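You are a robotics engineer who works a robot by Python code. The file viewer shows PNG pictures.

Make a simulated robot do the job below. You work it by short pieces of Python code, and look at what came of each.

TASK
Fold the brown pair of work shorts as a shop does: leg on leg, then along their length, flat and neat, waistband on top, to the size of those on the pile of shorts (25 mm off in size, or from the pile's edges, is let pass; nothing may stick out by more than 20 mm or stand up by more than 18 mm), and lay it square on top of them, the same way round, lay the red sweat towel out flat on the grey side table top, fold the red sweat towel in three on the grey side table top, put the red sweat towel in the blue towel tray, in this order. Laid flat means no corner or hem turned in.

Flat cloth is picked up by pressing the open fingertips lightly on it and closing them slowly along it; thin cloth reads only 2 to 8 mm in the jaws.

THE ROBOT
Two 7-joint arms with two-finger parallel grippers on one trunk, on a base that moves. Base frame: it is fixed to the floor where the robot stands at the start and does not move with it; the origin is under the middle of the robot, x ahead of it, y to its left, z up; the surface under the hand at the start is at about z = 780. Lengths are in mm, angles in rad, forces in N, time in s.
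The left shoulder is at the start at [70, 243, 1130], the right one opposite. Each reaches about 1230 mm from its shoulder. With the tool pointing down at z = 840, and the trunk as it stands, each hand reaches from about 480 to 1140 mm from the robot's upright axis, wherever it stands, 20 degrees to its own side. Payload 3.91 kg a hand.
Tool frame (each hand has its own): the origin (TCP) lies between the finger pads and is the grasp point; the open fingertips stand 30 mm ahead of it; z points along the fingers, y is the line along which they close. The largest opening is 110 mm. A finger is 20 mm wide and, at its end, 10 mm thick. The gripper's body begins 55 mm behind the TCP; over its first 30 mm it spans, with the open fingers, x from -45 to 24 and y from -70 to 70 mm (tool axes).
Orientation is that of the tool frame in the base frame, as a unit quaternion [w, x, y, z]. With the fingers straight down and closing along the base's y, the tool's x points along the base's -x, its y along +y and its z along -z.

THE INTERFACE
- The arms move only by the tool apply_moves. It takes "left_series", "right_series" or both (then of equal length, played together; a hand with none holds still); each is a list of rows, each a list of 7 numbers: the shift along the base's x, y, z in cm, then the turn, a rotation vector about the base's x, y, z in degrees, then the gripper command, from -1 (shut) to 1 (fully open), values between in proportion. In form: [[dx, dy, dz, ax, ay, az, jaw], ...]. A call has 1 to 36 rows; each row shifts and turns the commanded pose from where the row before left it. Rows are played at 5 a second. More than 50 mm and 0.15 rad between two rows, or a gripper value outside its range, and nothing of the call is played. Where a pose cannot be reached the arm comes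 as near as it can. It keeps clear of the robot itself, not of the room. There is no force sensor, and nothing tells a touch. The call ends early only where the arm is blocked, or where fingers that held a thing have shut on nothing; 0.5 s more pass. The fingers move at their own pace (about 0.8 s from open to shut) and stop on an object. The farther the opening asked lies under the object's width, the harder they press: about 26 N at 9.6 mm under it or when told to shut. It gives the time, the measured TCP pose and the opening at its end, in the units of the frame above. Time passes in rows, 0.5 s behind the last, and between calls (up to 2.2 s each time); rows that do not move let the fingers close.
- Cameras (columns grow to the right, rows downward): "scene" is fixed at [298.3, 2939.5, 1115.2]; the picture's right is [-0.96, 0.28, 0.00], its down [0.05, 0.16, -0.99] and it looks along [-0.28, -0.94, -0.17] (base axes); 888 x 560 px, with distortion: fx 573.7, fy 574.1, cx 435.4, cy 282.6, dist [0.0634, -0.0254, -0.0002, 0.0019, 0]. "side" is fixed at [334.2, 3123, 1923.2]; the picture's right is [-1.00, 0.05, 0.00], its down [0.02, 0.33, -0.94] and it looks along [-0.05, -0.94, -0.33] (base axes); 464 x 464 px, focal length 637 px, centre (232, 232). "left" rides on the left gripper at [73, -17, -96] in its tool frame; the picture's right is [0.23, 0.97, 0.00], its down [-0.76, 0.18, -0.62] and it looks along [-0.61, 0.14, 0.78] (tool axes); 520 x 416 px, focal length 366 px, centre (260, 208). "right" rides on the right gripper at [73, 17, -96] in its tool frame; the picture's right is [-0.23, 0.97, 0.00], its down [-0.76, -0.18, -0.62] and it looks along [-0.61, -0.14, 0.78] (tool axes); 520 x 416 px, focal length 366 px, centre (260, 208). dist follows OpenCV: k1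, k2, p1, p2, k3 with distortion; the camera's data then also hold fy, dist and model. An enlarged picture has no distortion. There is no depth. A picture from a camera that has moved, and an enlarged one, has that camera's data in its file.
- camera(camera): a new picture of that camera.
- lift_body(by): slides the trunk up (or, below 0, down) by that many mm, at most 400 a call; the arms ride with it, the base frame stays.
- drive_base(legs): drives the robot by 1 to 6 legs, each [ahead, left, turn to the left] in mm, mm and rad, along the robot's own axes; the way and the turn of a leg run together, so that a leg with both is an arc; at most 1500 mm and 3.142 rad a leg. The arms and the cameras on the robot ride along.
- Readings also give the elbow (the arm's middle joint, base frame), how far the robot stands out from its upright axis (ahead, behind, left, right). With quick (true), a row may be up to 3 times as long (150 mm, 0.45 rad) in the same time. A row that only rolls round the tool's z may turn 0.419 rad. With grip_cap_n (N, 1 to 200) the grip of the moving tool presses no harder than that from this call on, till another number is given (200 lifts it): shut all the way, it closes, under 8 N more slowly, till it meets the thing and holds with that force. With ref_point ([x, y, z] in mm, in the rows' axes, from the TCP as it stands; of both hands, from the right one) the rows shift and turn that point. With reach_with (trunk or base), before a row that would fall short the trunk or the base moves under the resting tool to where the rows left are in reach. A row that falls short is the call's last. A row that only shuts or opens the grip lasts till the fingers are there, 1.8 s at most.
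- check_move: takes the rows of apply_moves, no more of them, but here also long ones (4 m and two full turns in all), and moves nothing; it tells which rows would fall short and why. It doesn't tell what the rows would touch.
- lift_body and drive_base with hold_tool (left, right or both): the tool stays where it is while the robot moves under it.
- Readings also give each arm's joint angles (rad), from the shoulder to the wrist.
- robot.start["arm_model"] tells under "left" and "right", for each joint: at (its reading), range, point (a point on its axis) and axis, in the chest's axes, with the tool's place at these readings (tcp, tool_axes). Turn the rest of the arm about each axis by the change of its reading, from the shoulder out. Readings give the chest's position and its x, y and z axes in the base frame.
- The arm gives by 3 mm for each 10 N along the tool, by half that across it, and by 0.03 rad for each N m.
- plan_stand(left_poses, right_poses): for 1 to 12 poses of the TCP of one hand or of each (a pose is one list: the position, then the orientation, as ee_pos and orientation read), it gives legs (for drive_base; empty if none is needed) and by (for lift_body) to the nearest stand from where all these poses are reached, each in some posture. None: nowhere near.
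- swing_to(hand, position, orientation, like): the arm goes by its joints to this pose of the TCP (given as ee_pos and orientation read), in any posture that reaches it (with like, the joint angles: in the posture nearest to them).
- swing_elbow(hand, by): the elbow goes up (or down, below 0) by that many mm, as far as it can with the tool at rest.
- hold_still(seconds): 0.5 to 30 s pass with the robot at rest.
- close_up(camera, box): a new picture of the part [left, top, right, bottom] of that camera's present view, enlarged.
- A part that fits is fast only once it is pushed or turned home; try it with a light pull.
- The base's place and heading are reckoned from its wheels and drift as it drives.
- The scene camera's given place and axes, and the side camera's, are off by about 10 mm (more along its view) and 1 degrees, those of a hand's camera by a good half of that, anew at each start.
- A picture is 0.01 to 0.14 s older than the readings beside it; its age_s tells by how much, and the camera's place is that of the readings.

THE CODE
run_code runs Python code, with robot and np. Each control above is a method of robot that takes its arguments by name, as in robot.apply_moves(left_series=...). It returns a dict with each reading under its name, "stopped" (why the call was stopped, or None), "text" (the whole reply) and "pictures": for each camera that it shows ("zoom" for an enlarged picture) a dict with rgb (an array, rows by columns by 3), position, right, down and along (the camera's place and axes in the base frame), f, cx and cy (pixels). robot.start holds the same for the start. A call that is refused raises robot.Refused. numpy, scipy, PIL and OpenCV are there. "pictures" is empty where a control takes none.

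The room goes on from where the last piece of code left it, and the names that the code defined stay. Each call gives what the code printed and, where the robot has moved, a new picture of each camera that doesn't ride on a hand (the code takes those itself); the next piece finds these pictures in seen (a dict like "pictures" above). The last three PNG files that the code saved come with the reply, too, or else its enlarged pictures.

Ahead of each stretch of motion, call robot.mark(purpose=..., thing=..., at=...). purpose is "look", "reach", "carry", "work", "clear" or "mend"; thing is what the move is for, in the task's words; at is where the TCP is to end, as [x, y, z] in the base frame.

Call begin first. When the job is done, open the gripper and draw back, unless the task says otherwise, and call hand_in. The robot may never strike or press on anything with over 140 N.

Request:
begin()

```text
The code runs in /workdir/runs/start0.
t: 0.0
left_ee_pos: [843.6, 107.7, 1042.1]
left_orientation: [0.0, 0.0, 1.0, 0.0]
left_finger_gap: 110.2
left_joint angles: [1.667, 0.586, -1.503, 1.59, 1.648, -1.684, 1.011]
left_elbow: [538.0, 511.0, 1177.0]
right_ee_pos: [623.8, -562.9, 1078.1]
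right_orientation: [-0.001, 0.0, 1.0, 0.001]
right_finger_gap: 110.2
right_joint angles: [2.028, 1.433, -1.784, 1.951, -1.428, 1.765, -2.616]
right_elbow: [172.0, -773.0, 1171.0]
trunk travel left (down, up): [-575.0, 365.0]
robot x, y, heading: [3.6, -3.5, -0.006]
stands out: [900.0, 270.0, 590.0, 860.0]
chest position: [9.9, -3.2, 1129.0]
chest axes: [[1.0, 0.0002, -0.0088], [-0.0002, 1.0, 0.0028], [0.0088, -0.0028, 1.0]]
at 0 s; pictures: scene, side
```

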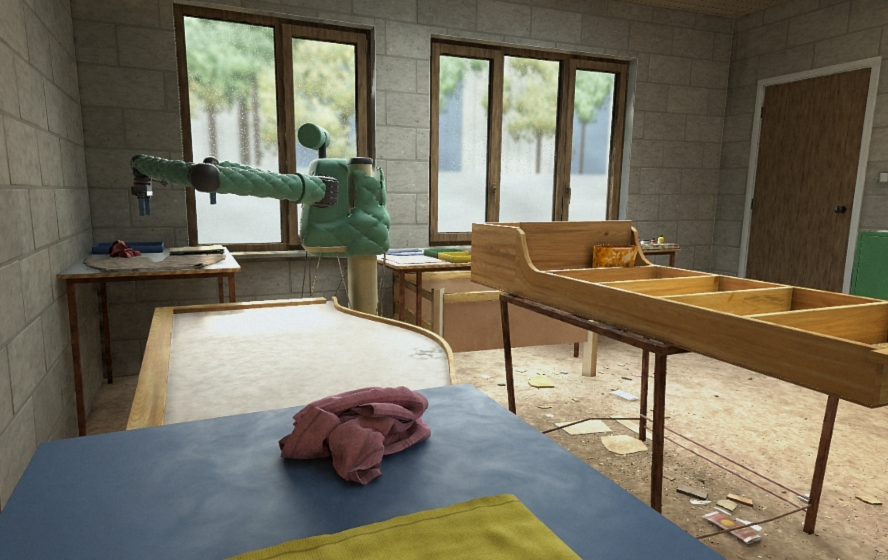

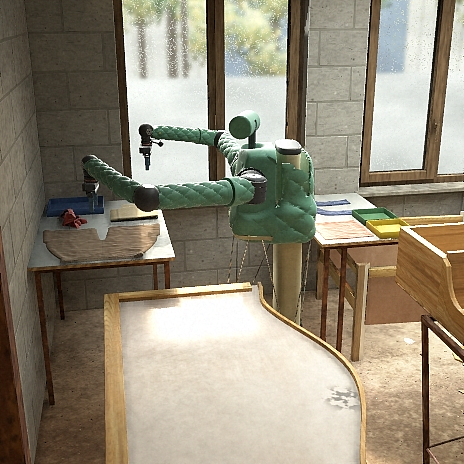

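```python
from PIL import Image
import json
def save(p,name,scale=1):
    im=Image.fromarray(np.asarray(p['rgb']).astype(np.uint8))
    if scale!=1: im=im.resize((int(im.width*scale),int(im.height*scale)),Image.LANCZOS)
    im.save(name)
print(robot.start.keys())
print({k:v for k,v in robot.start.items() if k not in('pictures','text')})
L0=robot.camera(camera='left'); R0=robot.camera(camera='right')
print(L0['text']); print(L0.keys()); print({k:v for k,v in L0['pictures']['left'].items() if k!='rgb'})
save(L0['pictures']['left'],'l.png',2); save(R0['pictures']['right'],'r.png',2)
z=robot.close_up(camera='side',box=[20,170,190,290]); save(z['pictures']['zoom'],'z.png')
print({k:v for k,v in z['pictures']['zoom'].items() if k!='rgb'}, z['pictures']['zoom']['rgb'].shape)
```

```text
dict_keys(['stopped', 'text', 't', 'left_ee_pos', 'left_orientation', 'left_finger_gap', 'left_joint angles', 'left_elbow', 'right_ee_pos', 'right_orientation', 'right_finger_gap', 'right_joint angles', 'right_elbow', 'trunk travel left (down, up)', 'robot x, y, heading', 'stands out', 'chest position', 'chest axes', 'pictures', 'arm_model'])
{'stopped': None, 't': 0.0, 'left_ee_pos': [843.6, 107.7, 1042.1], 'left_orientation': [0.0, 0.0, 1.0, 0.0], 'left_finger_gap': 110.2, 'left_joint angles': [1.667, 0.586, -1.503, 1.59, 1.648, -1.684, 1.011], 'left_elbow': [538.0, 511.0, 1177.0], 'right_ee_pos': [623.8, -562.9, 1078.1], 'right_orientation': [-0.001, 0.0, 1.0, 0.001], 'right_finger_gap': 110.2, 'right_joint angles': [2.028, 1.433, -1.784, 1.951, -1.428, 1.765, -2.616], 'right_elbow': [172.0, -773.0, 1171.0], 'trunk travel left (down, up)': [-575.0, 365.0], 'robot x, y, heading': [3.6, -3.5, -0.006], 'stands out': [900.0, 270.0, 590.0, 860.0], 'chest position': [9.9, -3.2, 1129.0], 'chest axes':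 [[1.0, 0.0002, -0.0088], [-0.0002, 1.0, 0.0028], [0.0088, -0.0028, 1.0]], 'arm_model': {'left': {'at': [1.66609, 0.58695, -1.50186, 1.59017, 1.64742, -1.68354, 1.01055], 'range': [[-1.15192, 2.96706], [-0.40143, 2.56563], [-2.56563, 2.56563], [0.03491, 2.51327], [-2.86234, 2.86234], [-2.00713, 2.00713], [-3.00197, 3.00197]], 'point': [[60.0, 159.1, 0.8], [60.1, 245.7, 0.6], [194.4, 335.6, 14.4], [528.1, 514.5, 51.3], [643.2, 400.1, 74.8], [821.8, 114.7, 117.8], [822.8, 114.3, 62.8]], 'axis': [[0.0, -1.0, 0.0028], [-0.104, 0.0028, 0.9946], [-0.8282, -0.554, -0.085], [0.1417, -0.0601, -0.9881], [-0.5262, 0.8409, -0.1266], [-0.8469, -0.5316, -0.0115], [-0.0173, 0.0059, 0.9998]], 'slides': [False, False, False, False, False, False, False], 'tcp': [825.1, 113.5, -72.2], 'tool_axes': [[-0.9998, -0.0002, -0.0173], [-0.0001, 1.0, -0.006], [0.0173, -0.0059, -0.9998]]}, 'right': {'at': [2.02842, 1.43326, -1.78373, 1.9518, -1.4282, 1.7647, -2.61538], 'range': [[-1.15192, 2.96706], [-0.40143, 2.56563], [-2.56563, 2.56563], [0.03491, 2.51327], [-2.86234, 2.86234], [-2.00713, 2.00713], [-3.00197, 3.00197]], 'point': [[60.0, -152.7, 1.7], [60.0, -239.3, 2.0], [79.9, -400.0, 12.4], [161.8, -769.9, 45.9], [314.4, -723.4, 84.2], [601.4, -555.9, 153.7], [602.3, -556.2, 98.7]], 'axis': [[0.0, -1.0, 0.0028], [0.4497, -0.0025, -0.8932], [0.1224, -0.9904, 0.0644], [-0.2525, 0.0317, 0.9671], [0.8455, 0.4933, 0.2046], [-0.5016, 0.865, -0.0123], [0.0167, -0.0046, -0.9999]], 'slides': [False, False, False, False, False, False, False], 'tcp': [604.5, -556.8, -36.3], 'tool_axes': [[-0.9999, 0.0005, -0.0167], [0.0006, 1.0, -0.0046], [0.0167, -0.0046, -0.9999]]}}}
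taken
dict_keys(['stopped', 'text', 'taken', 'pictures'])
{'position': array([ 771.1,   90.3, 1139.6]), 'right': array([-2.285e-01,  9.736e-01, -6.000e-04]), 'down': array([0.7605, 0.1788, 0.6241]), 'along': array([ 0.6077,  0.1421, -0.7813]), 'f': 366.0, 'cx': 260.0, 'cy': 208.0, 'age_s': 0.052}
{'position': array([ 334.2, 3123. , 1923.2]), 'right': array([-0.9985,  0.0542,  0.    ]), 'down': array([ 0.0181,  0.333 , -0.9428]), 'along': array([-0.0511, -0.9414, -0.3335]), 'f': 1739.8, 'cx': 578.6, 'cy': 237.5, 'age_s': 0.028} (464, 464, 3)
at 0 s; pictures: l.png, r.png, z.png
```

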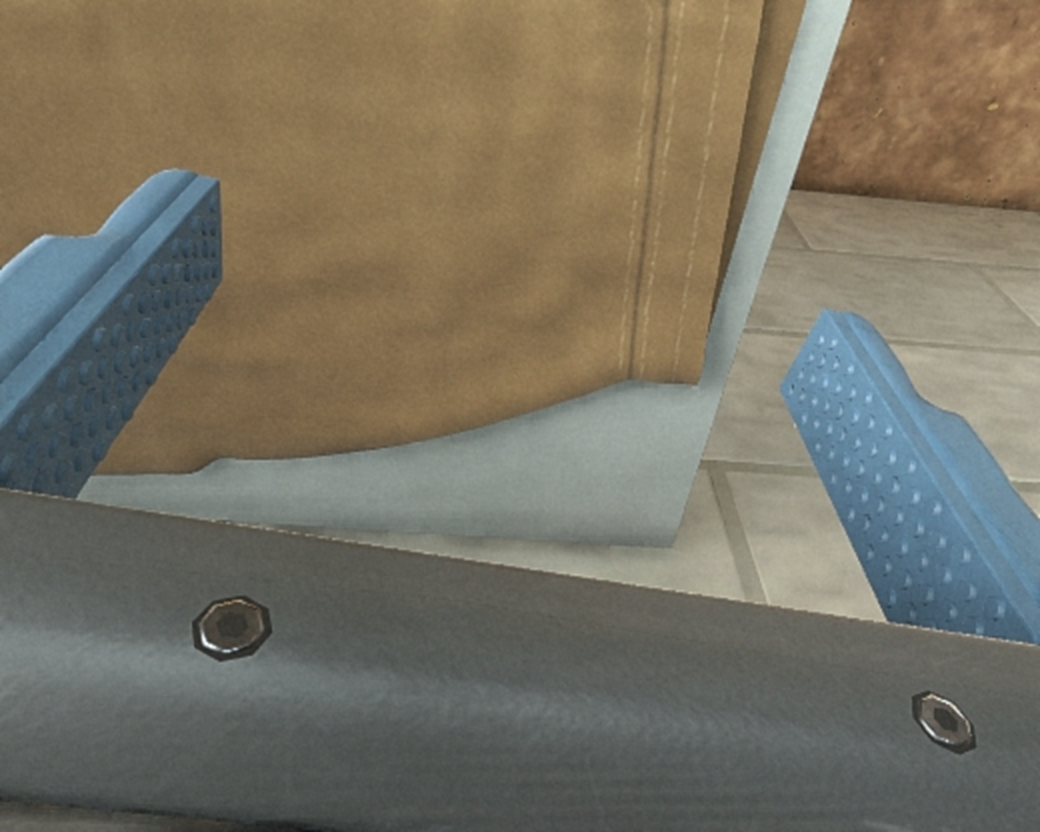

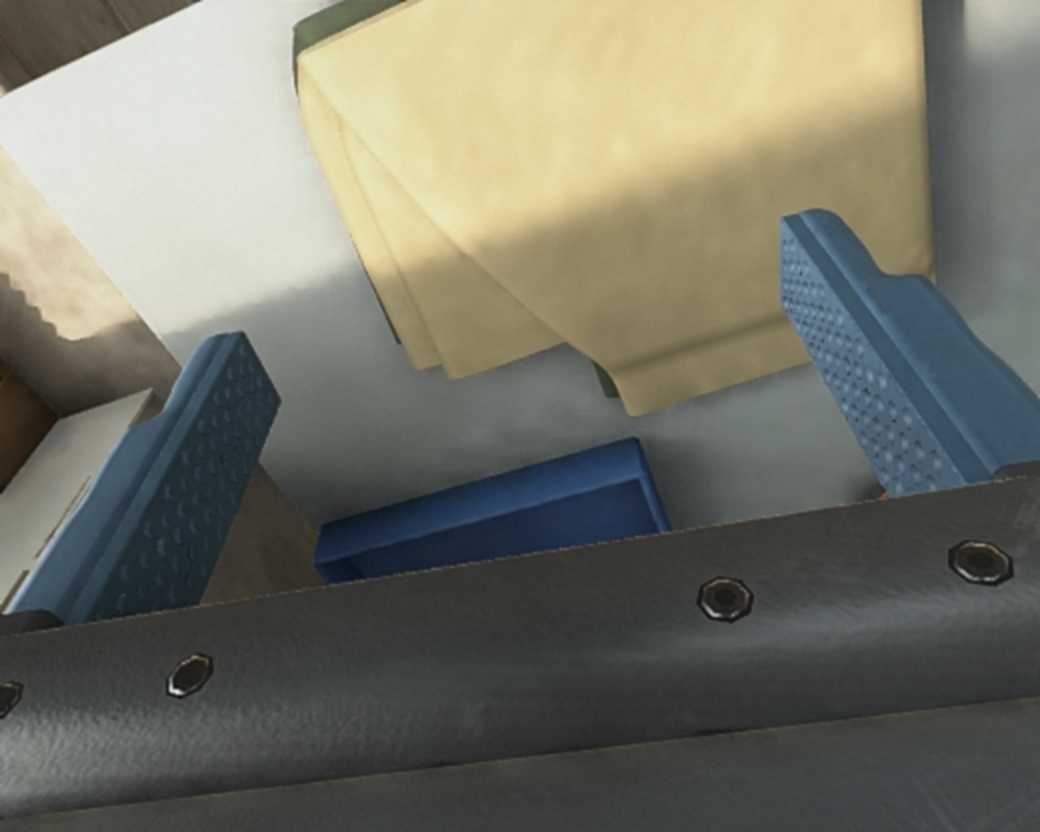

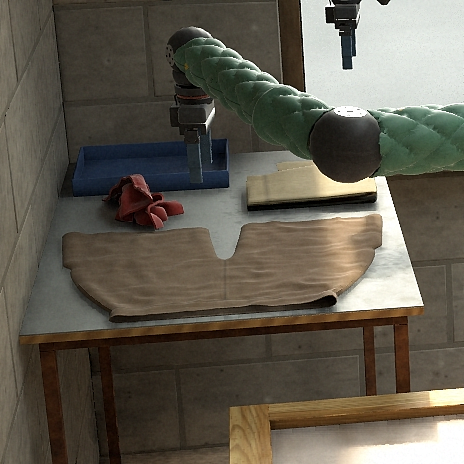

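```python
Z={}
Z['s1']=robot.close_up(camera='side',box=[30,195,108,273])['pictures']['zoom']
Z['s2']=robot.close_up(camera='side',box=[95,195,173,273])['pictures']['zoom']
Z['c1']=robot.close_up(camera='scene',box=[50,185,250,311])['pictures']['zoom']
save(Z['s1'],'a.png',2); save(Z['s2'],'b.png',2); save(Z['c1'],'c.png',1.5)
for k in Z: print(k,{a:v for a,v in Z[k].items() if a!='rgb'},Z[k]['rgb'].shape)
```

```text
s1 {'position': array([ 334.2, 3123. , 1923.2]), 'right': array([-0.9985,  0.0542,  0.    ]), 'down': array([ 0.0181,  0.333 , -0.9428]), 'along': array([-0.0511, -0.9414, -0.3335]), 'f': 3791.8, 'cx': 1201.6, 'cy': 220.1, 'age_s': 0.028} (464, 464, 3)
s2 {'position': array([ 334.2, 3123. , 1923.2]), 'right': array([-0.9985,  0.0542,  0.    ]), 'down': array([ 0.0181,  0.333 , -0.9428]), 'along': array([-0.0511, -0.9414, -0.3335]), 'f': 3791.8, 'cx': 815.0, 'cy': 220.1, 'age_s': 0.028} (464, 464, 3)
c1 {'position': array([ 298.3, 2939.5, 1115.2]), 'right': array([-0.9586,  0.2849,  0.    ]), 'down': array([ 0.0481,  0.1618, -0.9857]), 'along': array([-0.2808, -0.9448, -0.1688]), 'f': 2577.8, 'cx': 1707.5, 'cy': 435.0, 'age_s': 0.028} (562, 888, 3)
at 0 s; pictures: a.png, b.png, c.png
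```

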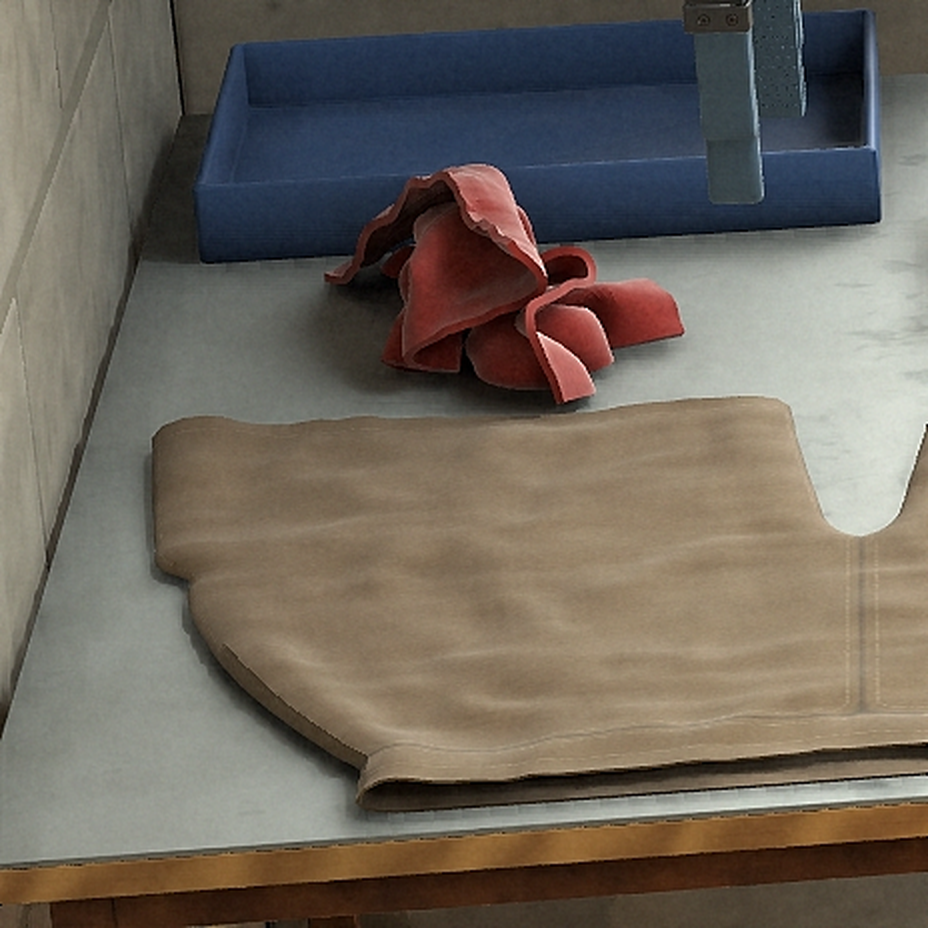

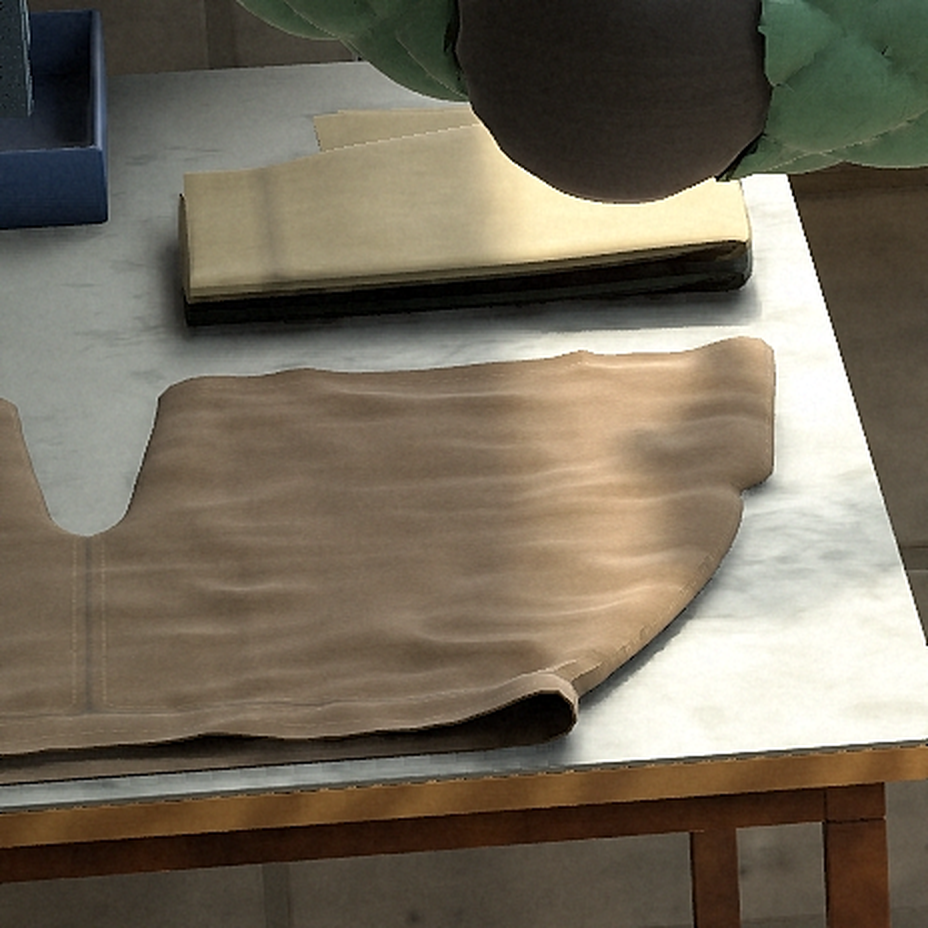

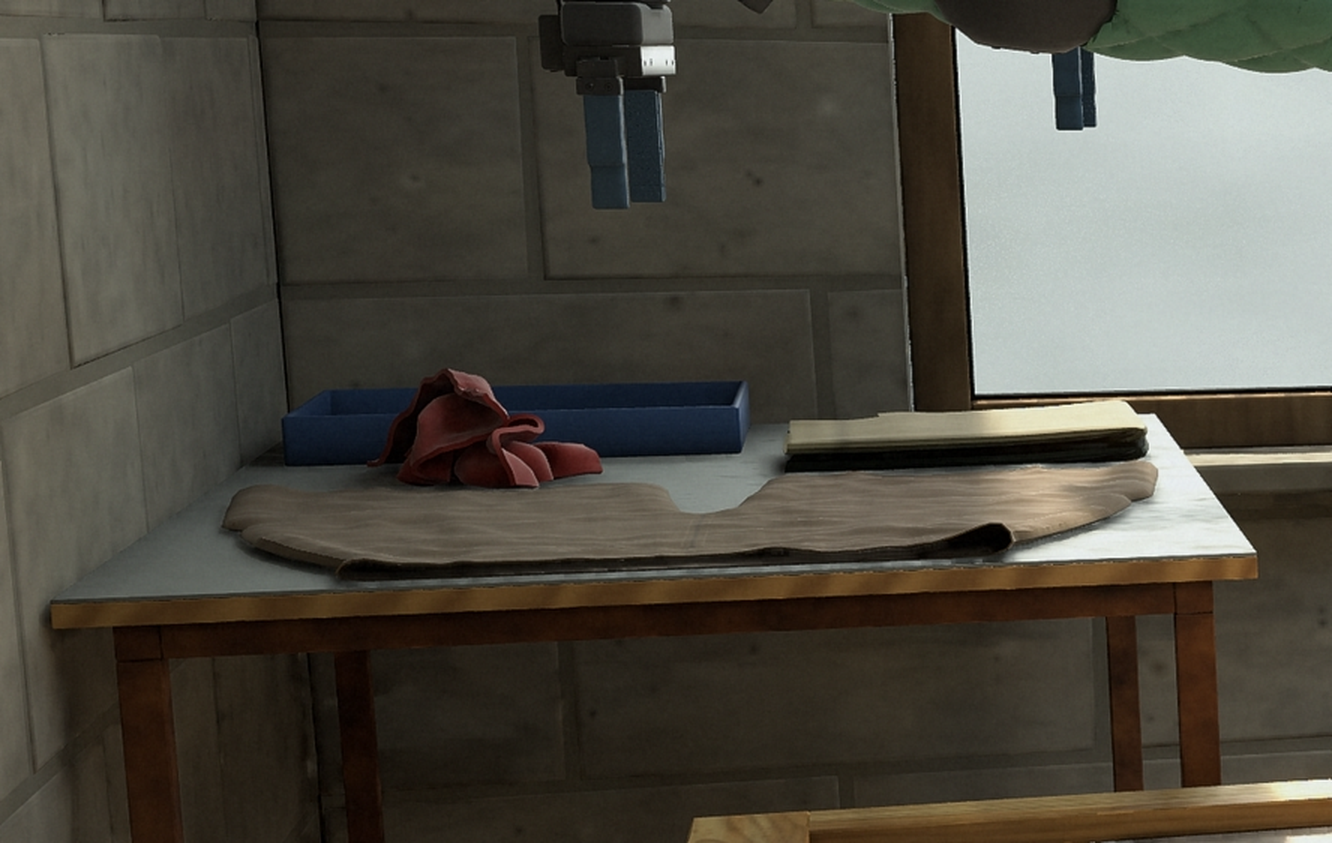

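```python
import cv2
from scipy.spatial.transform import Rotation as Rot
def ray(p,u,v):
    d=np.asarray(p['right'])*(u-p['cx'])/p['f']+np.asarray(p['down'])*(v-p['cy'])/p['f']+np.asarray(p['along'])
    return d/np.linalg.norm(d)
def hit(p,u,v,z=780):
    d=ray(p,u,v); o=np.asarray(p['position'],float)
    return o+d*(z-o[2])/d[2]
def proj(p,P):
    P=np.asarray(P,float)-np.asarray(p['position'],float)
    zz=P@np.asarray(p['along'])
    return np.stack([p['cx']+p['f']*(P@np.asarray(p['right']))/zz,p['cy']+p['f']*(P@np.asarray(p['down']))/zz],-1),zz
# top view: up = +x, left = +y
def ortho(p,z=780,xr=(400,1300),yr=(-950,350),s=1.0,grid=True):
    xs=np.arange(xr[1],xr[0],-1/s); ys=np.arange(yr[1],yr[0],-1/s)
    Y,X=np.meshgrid(ys,xs)
    uv,zz=proj(p,np.stack([X,Y,np.full_like(X,z)],-1))
    uv[zz<=0]=-100
    im=cv2.remap(np.ascontiguousarray(p['rgb']).astype(np.uint8),uv[...,0].astype(np.float32)-0.5,uv[...,1].astype(np.float32)-0.5,cv2.INTER_CUBIC)
    return addgrid(im,xr,yr,s) if grid else im
def addgrid(im,xr,yr,s,step=50):
    im=np.ascontiguousarray(im); ov=im.copy()
    for x in range(int(np.ceil(xr[0]/step))*step,int(xr[1])+1,step):
        r=int(round((xr[1]-x)*s)); cv2.line(ov,(0,r),(im.shape[1],r),(0,255,255),1)
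    for y in range(int(np.ceil(yr[0]/step))*step,int(yr[1])+1,step):
        c=int(round((yr[1]-y)*s)); cv2.line(ov,(c,0),(c,im.shape[0]),(0,255,255),1)
    im=cv2.addWeighted(ov,0.25,im,0.75,0)
    for x in range(int(np.ceil(xr[0]/step))*step,int(xr[1])+1,step):
        r=int(round((xr[1]-x)*s)); cv2.putText(im,str(x),(2,r-2),0,0.4,(255,255,0),1)
    for y in range(int(np.ceil(yr[0]/step))*step,int(yr[1])+1,step):
        c=int(round((yr[1]-y)*s)); cv2.putText(im,str(y),(c+2,12),0,0.4,(255,255,0),1)
    return im
def sv(im,name): Image.fromarray(im).save(name)
Z['s0']=z['pictures']['zoom']
sv(ortho(Z['s0']),'a.png')
a=ortho(L0['pictures']['left'],grid=False); b=ortho(R0['pictures']['right'],grid=False)
sv(addgrid(a,(400,1300),(-950,350),1),'b.png'); sv(addgrid(b,(400,1300),(-950,350),1),'c.png')
```

```text
at 0 s; pictures: a.png, b.png, c.png
```

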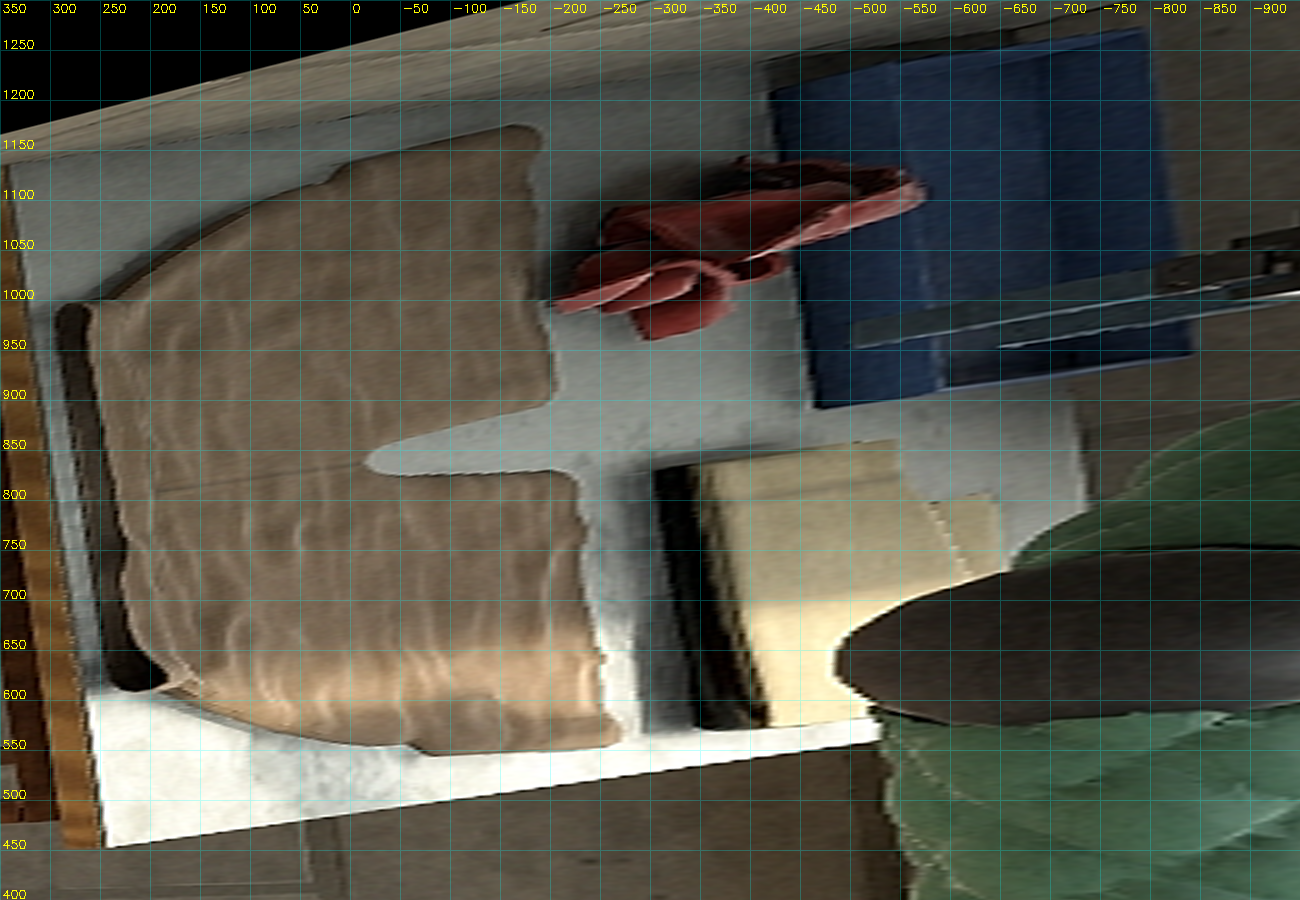

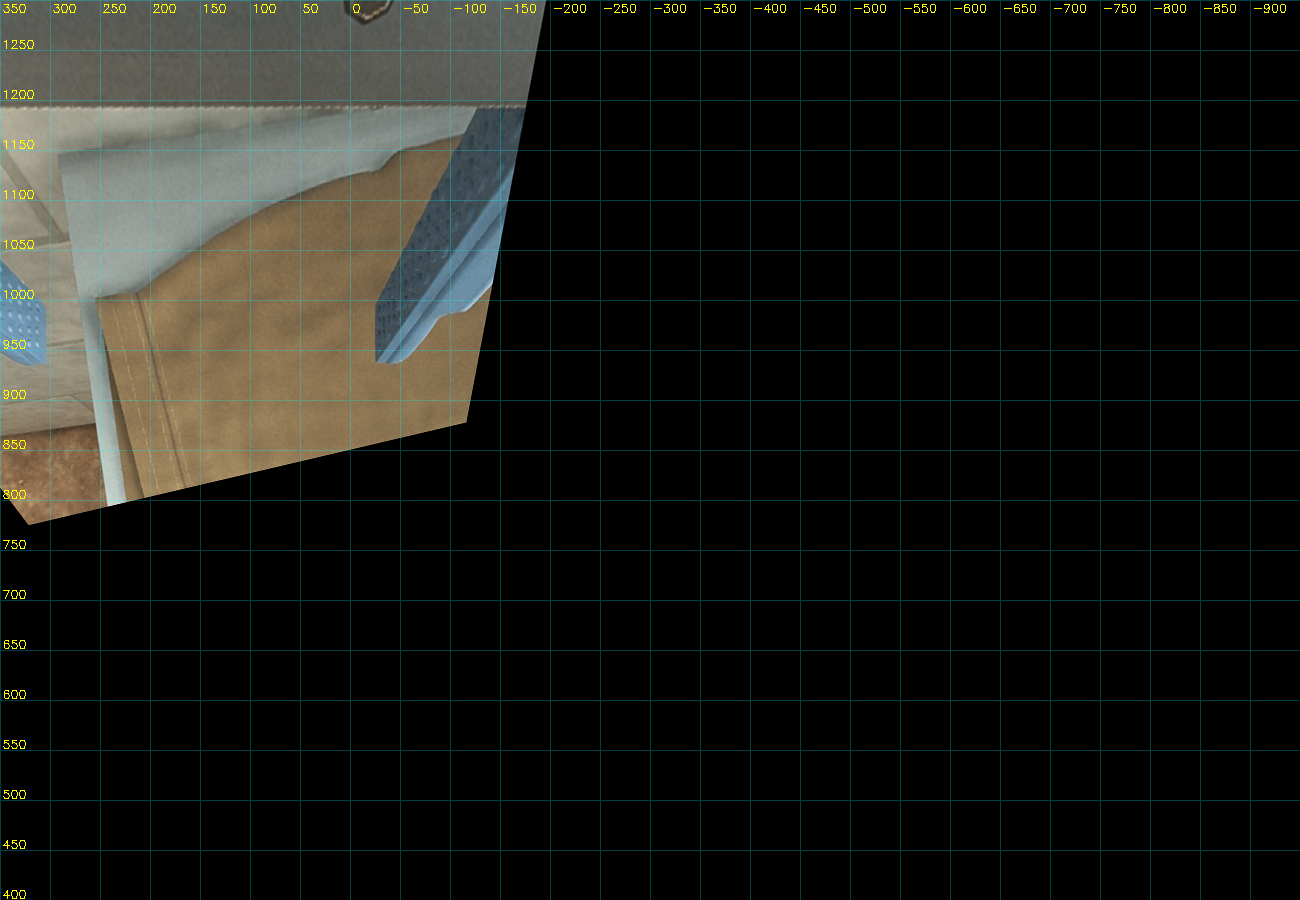

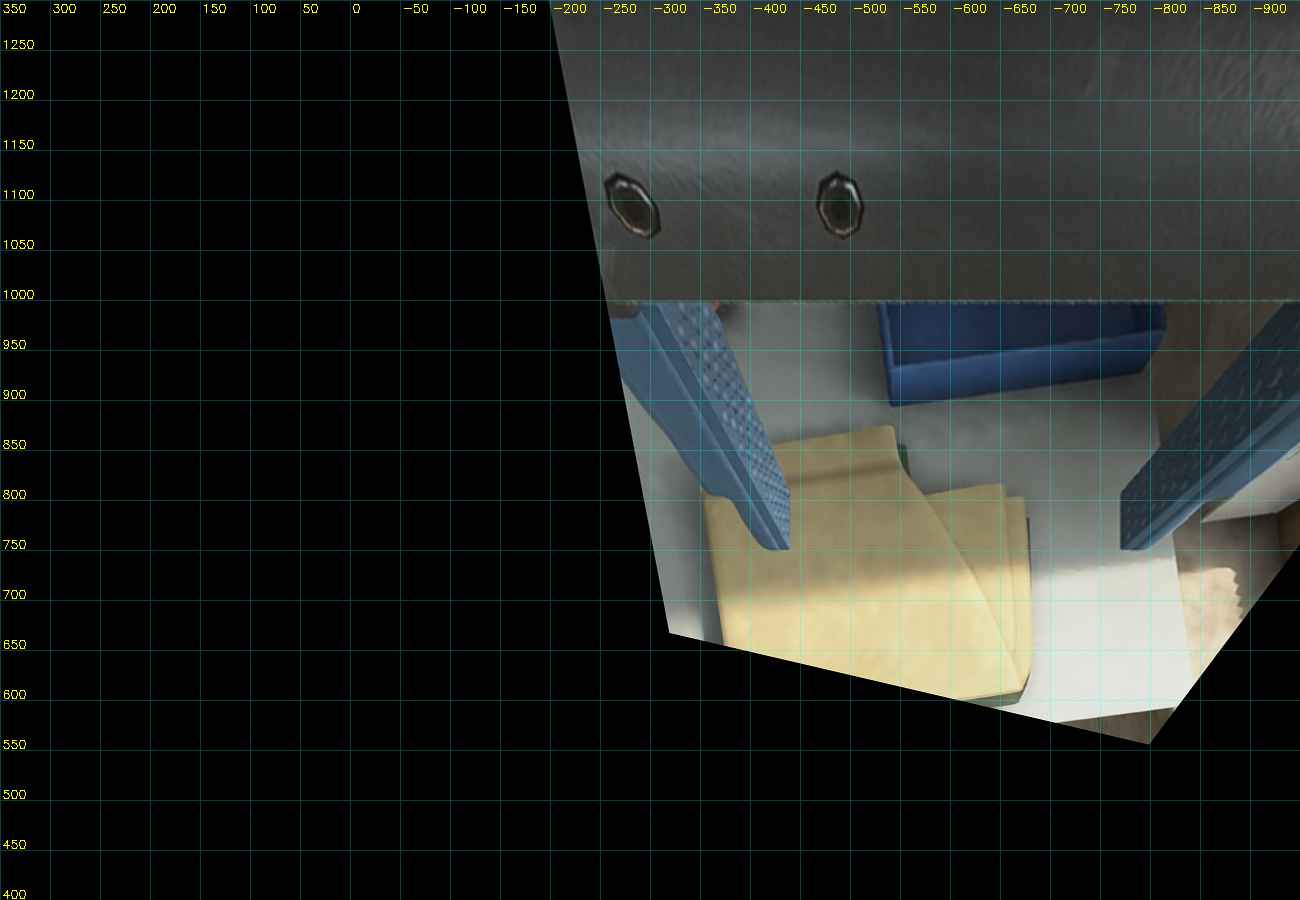

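```python
import time
Z['s3']=robot.close_up(camera='side',box=[75,120,175,220])['pictures']['zoom']
Z['c2']=robot.close_up(camera='scene',box=[100,150,248,243])['pictures']['zoom']
Z['c3']=robot.close_up(camera='scene',box=[120,210,268,303])['pictures']['zoom']
save(Z['s3'],'a.png',2); save(Z['c2'],'b.png',1.5); save(Z['c3'],'c.png',1.5)
```

```text
at 0 s; pictures: a.png, b.png, c.png
```

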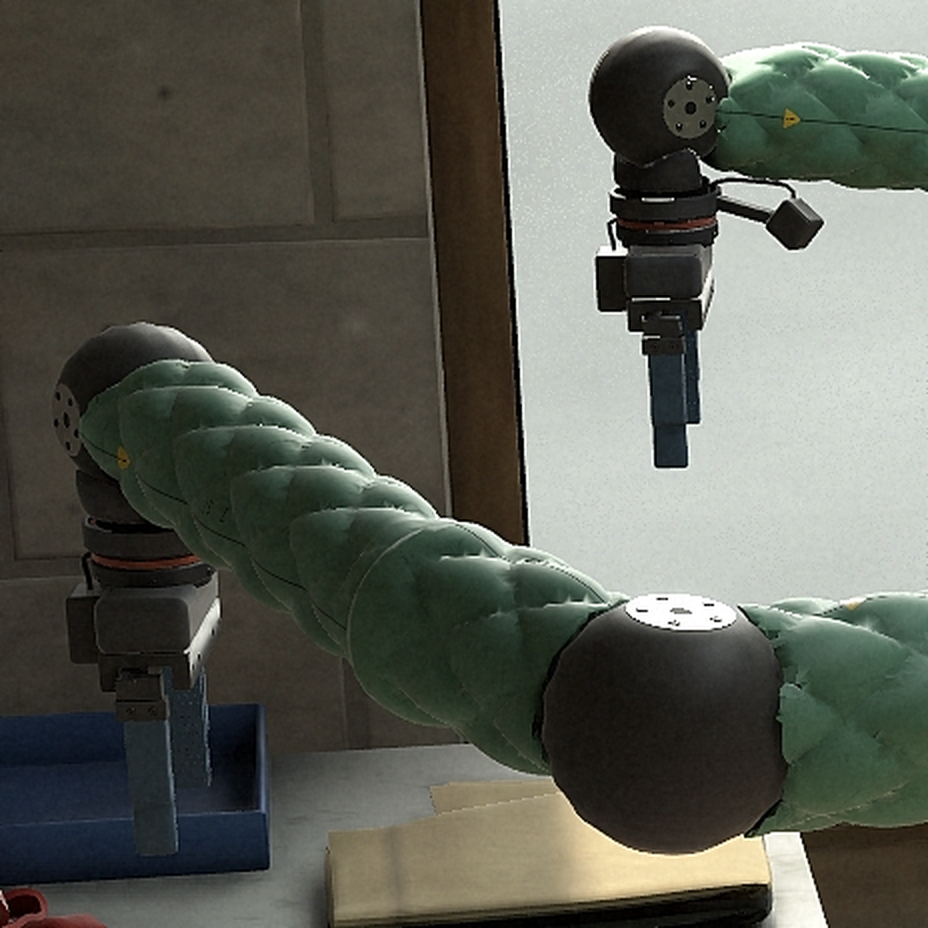

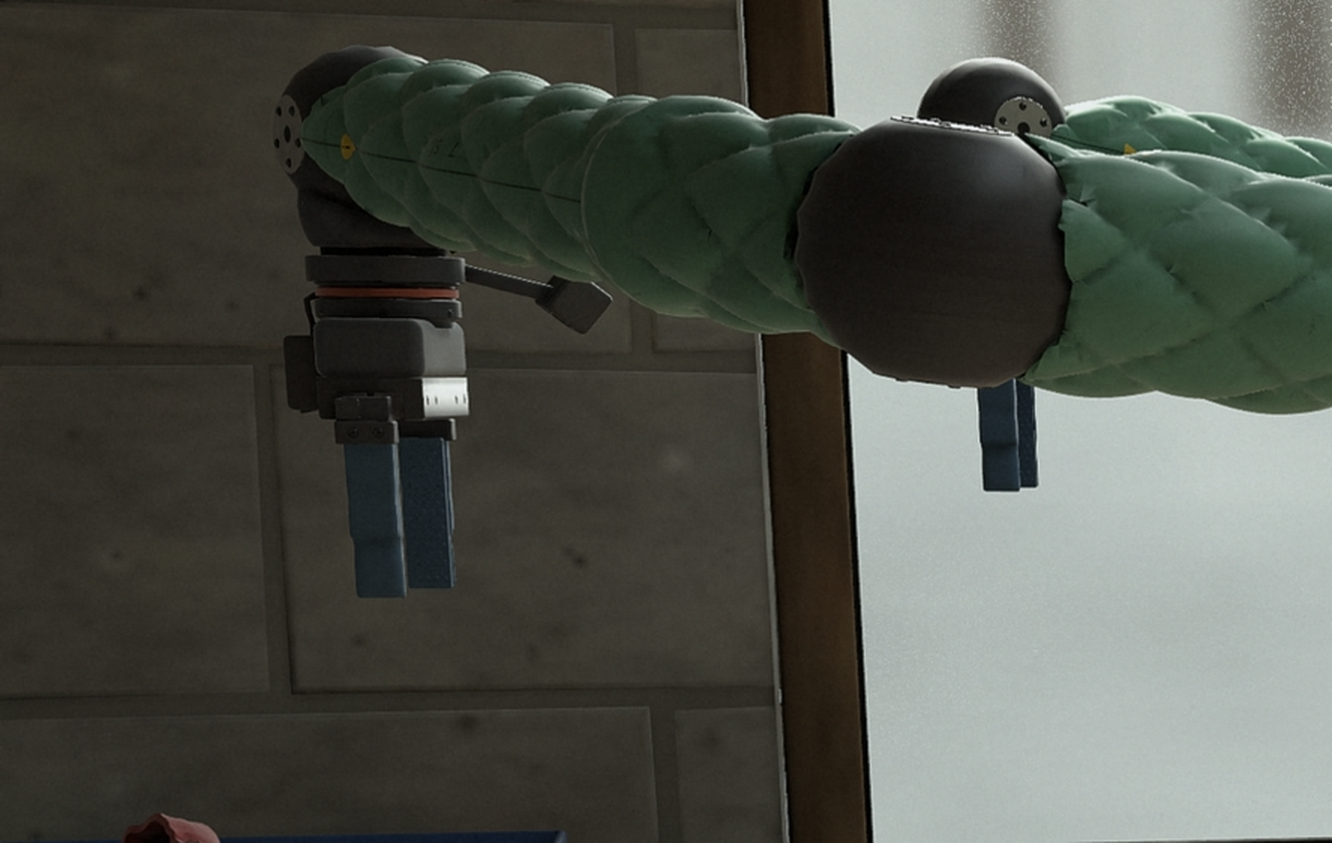

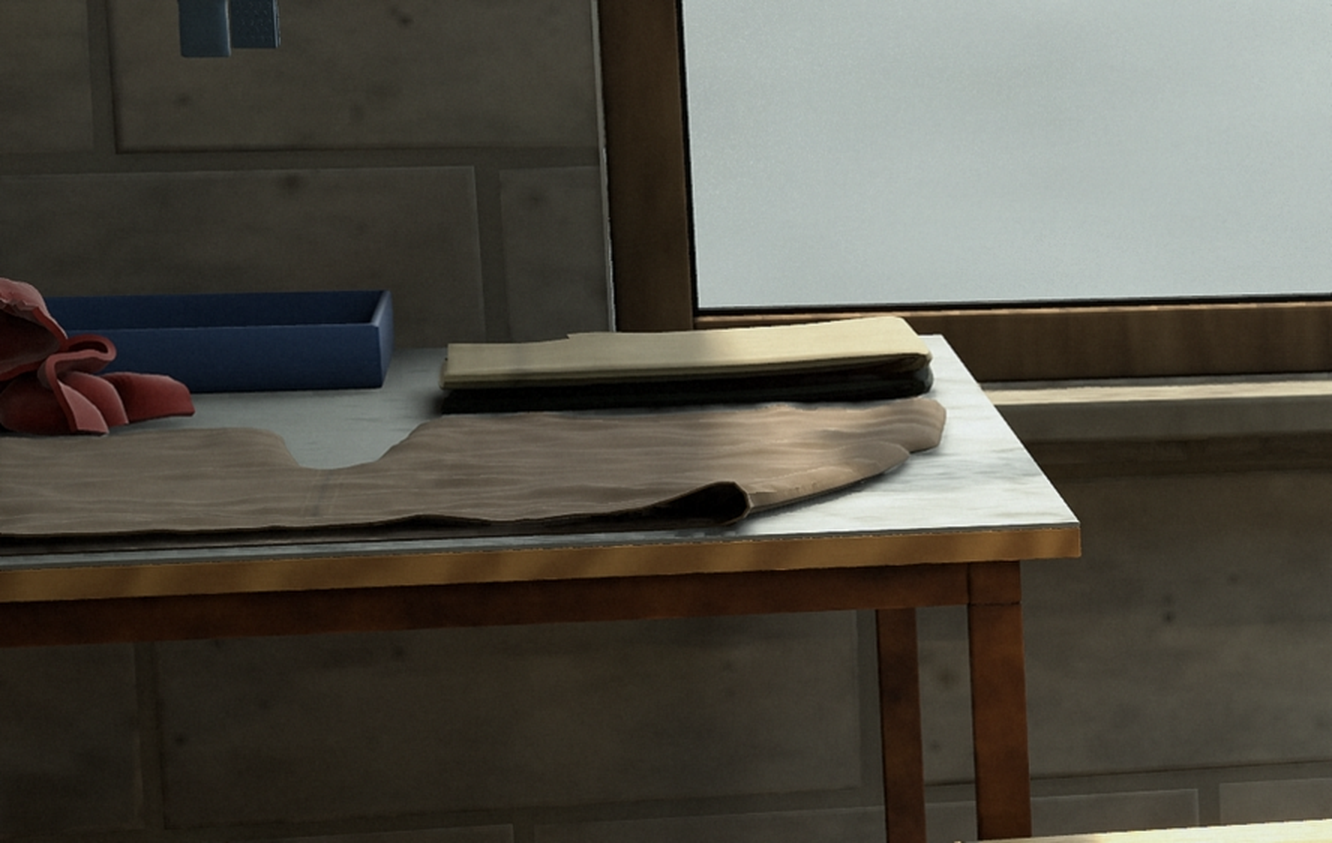

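```python
from scipy.optimize import least_squares
def q2R(q): return Rot.from_quat([q[1],q[2],q[3],q[0]]).as_matrix()
def R2q(R):
    q=Rot.from_matrix(R).as_quat(); return [q[3],q[0],q[1],q[2]]
for k in Z: Z[k]['cam']='side' if k[0]=='s' else 'scene'
Z['L0']=dict(L0['pictures']['left'],cam='left'); Z['R0']=dict(R0['pictures']['right'],cam='right')
CAL={c:np.zeros(6) for c in ('side','scene','left','right')}
def cor(p,cal=None):
    c=(cal or CAL)[p['cam']]
    A=np.stack([p['right'],p['down'],p['along']],1).astype(float)
    u,_,vt=np.linalg.svd(A); A=u@vt
    A2=A@Rot.from_rotvec(c[3:]).as_matrix()
    q=dict(p); q['position']=np.asarray(p['position'],float)+A@c[:3]; q['right'],q['down'],q['along']=A2.T
    return q
KN={'lf1':(843.6,172.7,1012.1),'lf2':(833.6,52.7,1012.1),'rf1':(623.8,-497.9,1048.1),'rf2':(613.8,-617.9,1048.1),
    'lfA':(833.6,52.7,1012.1),'lfB':(853.6,52.7,1012.1),'lfC':(833.6,162.7,1012.1),'lfD':(853.6,162.7,1012.1),
    'rfA':(613.8,-617.9,1048.1),'rfB':(633.8,-617.9,1048.1),'rfC':(613.8,-507.9,1048.1),'rfD':(633.8,-507.9,1048.1)}
OBS=[('s3',2,'lf1',158,854.5,2),('s3',2,'lf2',210,786,3),('s3',2,'rf1',672,467.5,2),('s3',2,'rf2',701,423,3),
('c2',1.5,'lf1',381,598.5,2),('c2',1.5,'lf2',454,587,3),('c2',1.5,'rf1',1001,491.5,2),('c2',1.5,'rf2',1038,487,3),
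('c3',1.5,'T_nl',1080,523,2),('c1',1.5,'T_nl',1256,553,2),('s0',1,'T_nl',424,306,1),
('c1',1.5,'T_fl',51,601,2),('s0',1,'T_fl',20,334,1),('L0',2,'T_fl',673,546,2),
('s2',2,'T_tray1',107,222,3),('c3',1.5,'T_tray1',383,387,3),('R0',2,'T_tray1',638,438,3),
('s2',2,'tray2',103,148,3),('c3',1.5,'tray2',378,324,3),('R0',2,'tray2',645,478,4),
('s2',2,'tray3',100,11,3),('c3',1.5,'tray3',389,291,3),('R0',2,'tray3',316,563,4),
('R0',2,'yw',631,416,2),('s2',2,'yw',184,173,2),('c3',1.5,'yw',449,343,2),
('R0',2,'yh',452,379,2),('s2',2,'yh',314,115,3),
('L0',2,'lfA',220,181,5),('L0',2,'lfB',221,272,5),('L0',2,'lfC',824,311,5),('L0',2,'lfD',781,387,5),
('R0',2,'rfA',243,333,5),('R0',2,'rfB',281,403,5),('R0',2,'rfC',781,218,5),('R0',2,'rfD',782,306,5)]
def tri(obs,cal=None):
    A=np.zeros((3,3)); b=np.zeros(3)
    for p,u,v in obs:
        p=cor(p,cal); d=ray(p,u,v); M=np.eye(3)-np.outer(d,d); A+=M; b+=M@p['position']
    return np.linalg.solve(A+1e-9*np.eye(3),b)
def BA(OBS,verbose=True,zsig=8,z0=780):
    names=sorted({o[2] for o in OBS if o[2] not in KN}); cams=list(CAL)
    P0=[hit(cor(Z[[o for o in OBS if o[2]==n][-1][0]]),*(np.array([o for o in OBS if o[2]==n][-1][3:5])/[o for o in OBS if o[2]==n][-1][1]),790) for n in names]
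    x0=np.concatenate([np.concatenate([CAL[c] for c in cams]),[780],np.ravel(P0)])
    sig=np.concatenate([[10,10,20,.017,.017,.017]]*2+[[4,4,5,.008,.008,.008]]*2)
    def un(x): return {c:x[6*i:6*i+6] for i,c in enumerate(cams)},x[24],dict(zip(names,x[25:].reshape(-1,3)))
    def res(x):
        cal,zt,P=un(x); r=[]; cc={}
        for k,s,n,u,v,sg in OBS:
            if k not in cc: cc[k]=cor(Z[k],cal)
            X=KN[n] if n in KN else P[n]
            r+=list((proj(cc[k],X)[0]*s-[u,v])/sg)
        r+=[(P[n][2]-zt)/0.5 for n in names if n.startswith('T_')]
        return np.concatenate([r,x[:24]/sig,[(zt-z0)/zsig]])
    S=least_squares(res,x0,x_scale='jac',loss='soft_l1')
    cal,zt,P=un(S.x); CAL.update(cal)
    cov=np.linalg.pinv(S.jac.T@S.jac)
    print('zt',zt,'+-',cov[24,24]**.5)
    for c in cal: print(c,cal[c][:3].round(1),np.degrees(cal[c][3:]).round(2))
    if verbose:
        for n in P: print(n,P[n].round(1))
    r=res(S.x)
    for i,o in enumerate(OBS):
        if np.abs(r[2*i:2*i+2]).max()>1.5: print('res',o,(r[2*i:2*i+2]*o[5]).round(1))
    return zt,P
zt,PT=BA(OBS)
```

```text
zt 780.6957053837449 +- 1.3609540130791575
side [-0.5 -1.5  2.7] [0.24 0.03 0.33]
scene [ -1.8 -14.3 -10.1] [ 0.76 -0.87 -0.7 ]
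left [-0.5  0.8 10.2] [-0.23 -0.16  0.04]
right [ 0.9 -0.2 -6.2] [-0.13  0.17  0.02]
T_fl [1146.   288.8  780.7]
T_nl [452.8 202.3 780.7]
T_tray1 [ 896.  -536.3  780.7]
tray2 [ 895.9 -536.6  819.6]
tray3 [ 930.5 -787.5  819. ]
yh [ 803.4 -645.4  801.3]
yw [ 856.6 -538.6  805.2]
res ('c3', 1.5, 'yw', 449, 343, 2) [0.4 3. ]
res ('L0', 2, 'lfB', 221, 272, 5) [2.  8.6]
at 0 s; pictures: none, as the robot has not moved
```

```python
TH=np.radians(7.11); O=np.array([452.8,202.3,0.]); ZT=780.7
U=np.array([np.cos(TH),np.sin(TH),0]); V=np.array([-np.sin(TH),np.cos(TH),0]); W=np.array([0,0,1.])
def B(u,v,h=0): return O+np.multiply.outer(u,U)+np.multiply.outer(v,V)+np.multiply.outer(np.asarray(h)+ZT,W)
def T(P): P=np.asarray(P,float)-O; return np.stack([P@U,P@V,P[...,2]-ZT],-1)
def top(ps,h=0,ur=(-50,750),vr=(-1100,50),s=1.2,grid=True):
    if isinstance(ps,dict): ps=[ps]
    us=ur[1]-(np.arange(int((ur[1]-ur[0])*s))+.5)/s; vs=vr[1]-(np.arange(int((vr[1]-vr[0])*s))+.5)/s
    Vv,Uu=np.meshgrid(vs,us); X=B(Uu,Vv,np.full_like(Uu,h)); out=np.zeros(Uu.shape+(3,),np.uint8)
    for p in ps:
        p=cor(p); uv,zz=proj(p,X); H_,W_=p['rgb'].shape[:2]
        m=(zz>0)&(uv[...,0]>1)&(uv[...,0]<W_-1)&(uv[...,1]>1)&(uv[...,1]<H_-1)
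        im=cv2.remap(np.ascontiguousarray(p['rgb']).astype(np.uint8),uv[...,0].astype(np.float32)-0.5,uv[...,1].astype(np.float32)-0.5,cv2.INTER_CUBIC)
        out[m]=im[m]
    return addgrid(out,ur,vr,s) if grid else out
def th(k,u,v,h=0,s=1):
    p=Z[k] if isinstance(k,str) else k
    return T(hit(cor(p),u/s,v/s,ZT+h)).round(1)
sv(top([Z['s0'],Z['s1'],Z['s2']],h=5),'a.png')
sv(top([Z['L0']],h=5,ur=(300,750),vr=(-550,50),s=2),'b.png')
sv(top([Z['R0']],h=26,ur=(-20,500),vr=(-1100,-450),s=2),'c.png')
```

```text
at 0 s; pictures: a.png, b.png, c.png
```

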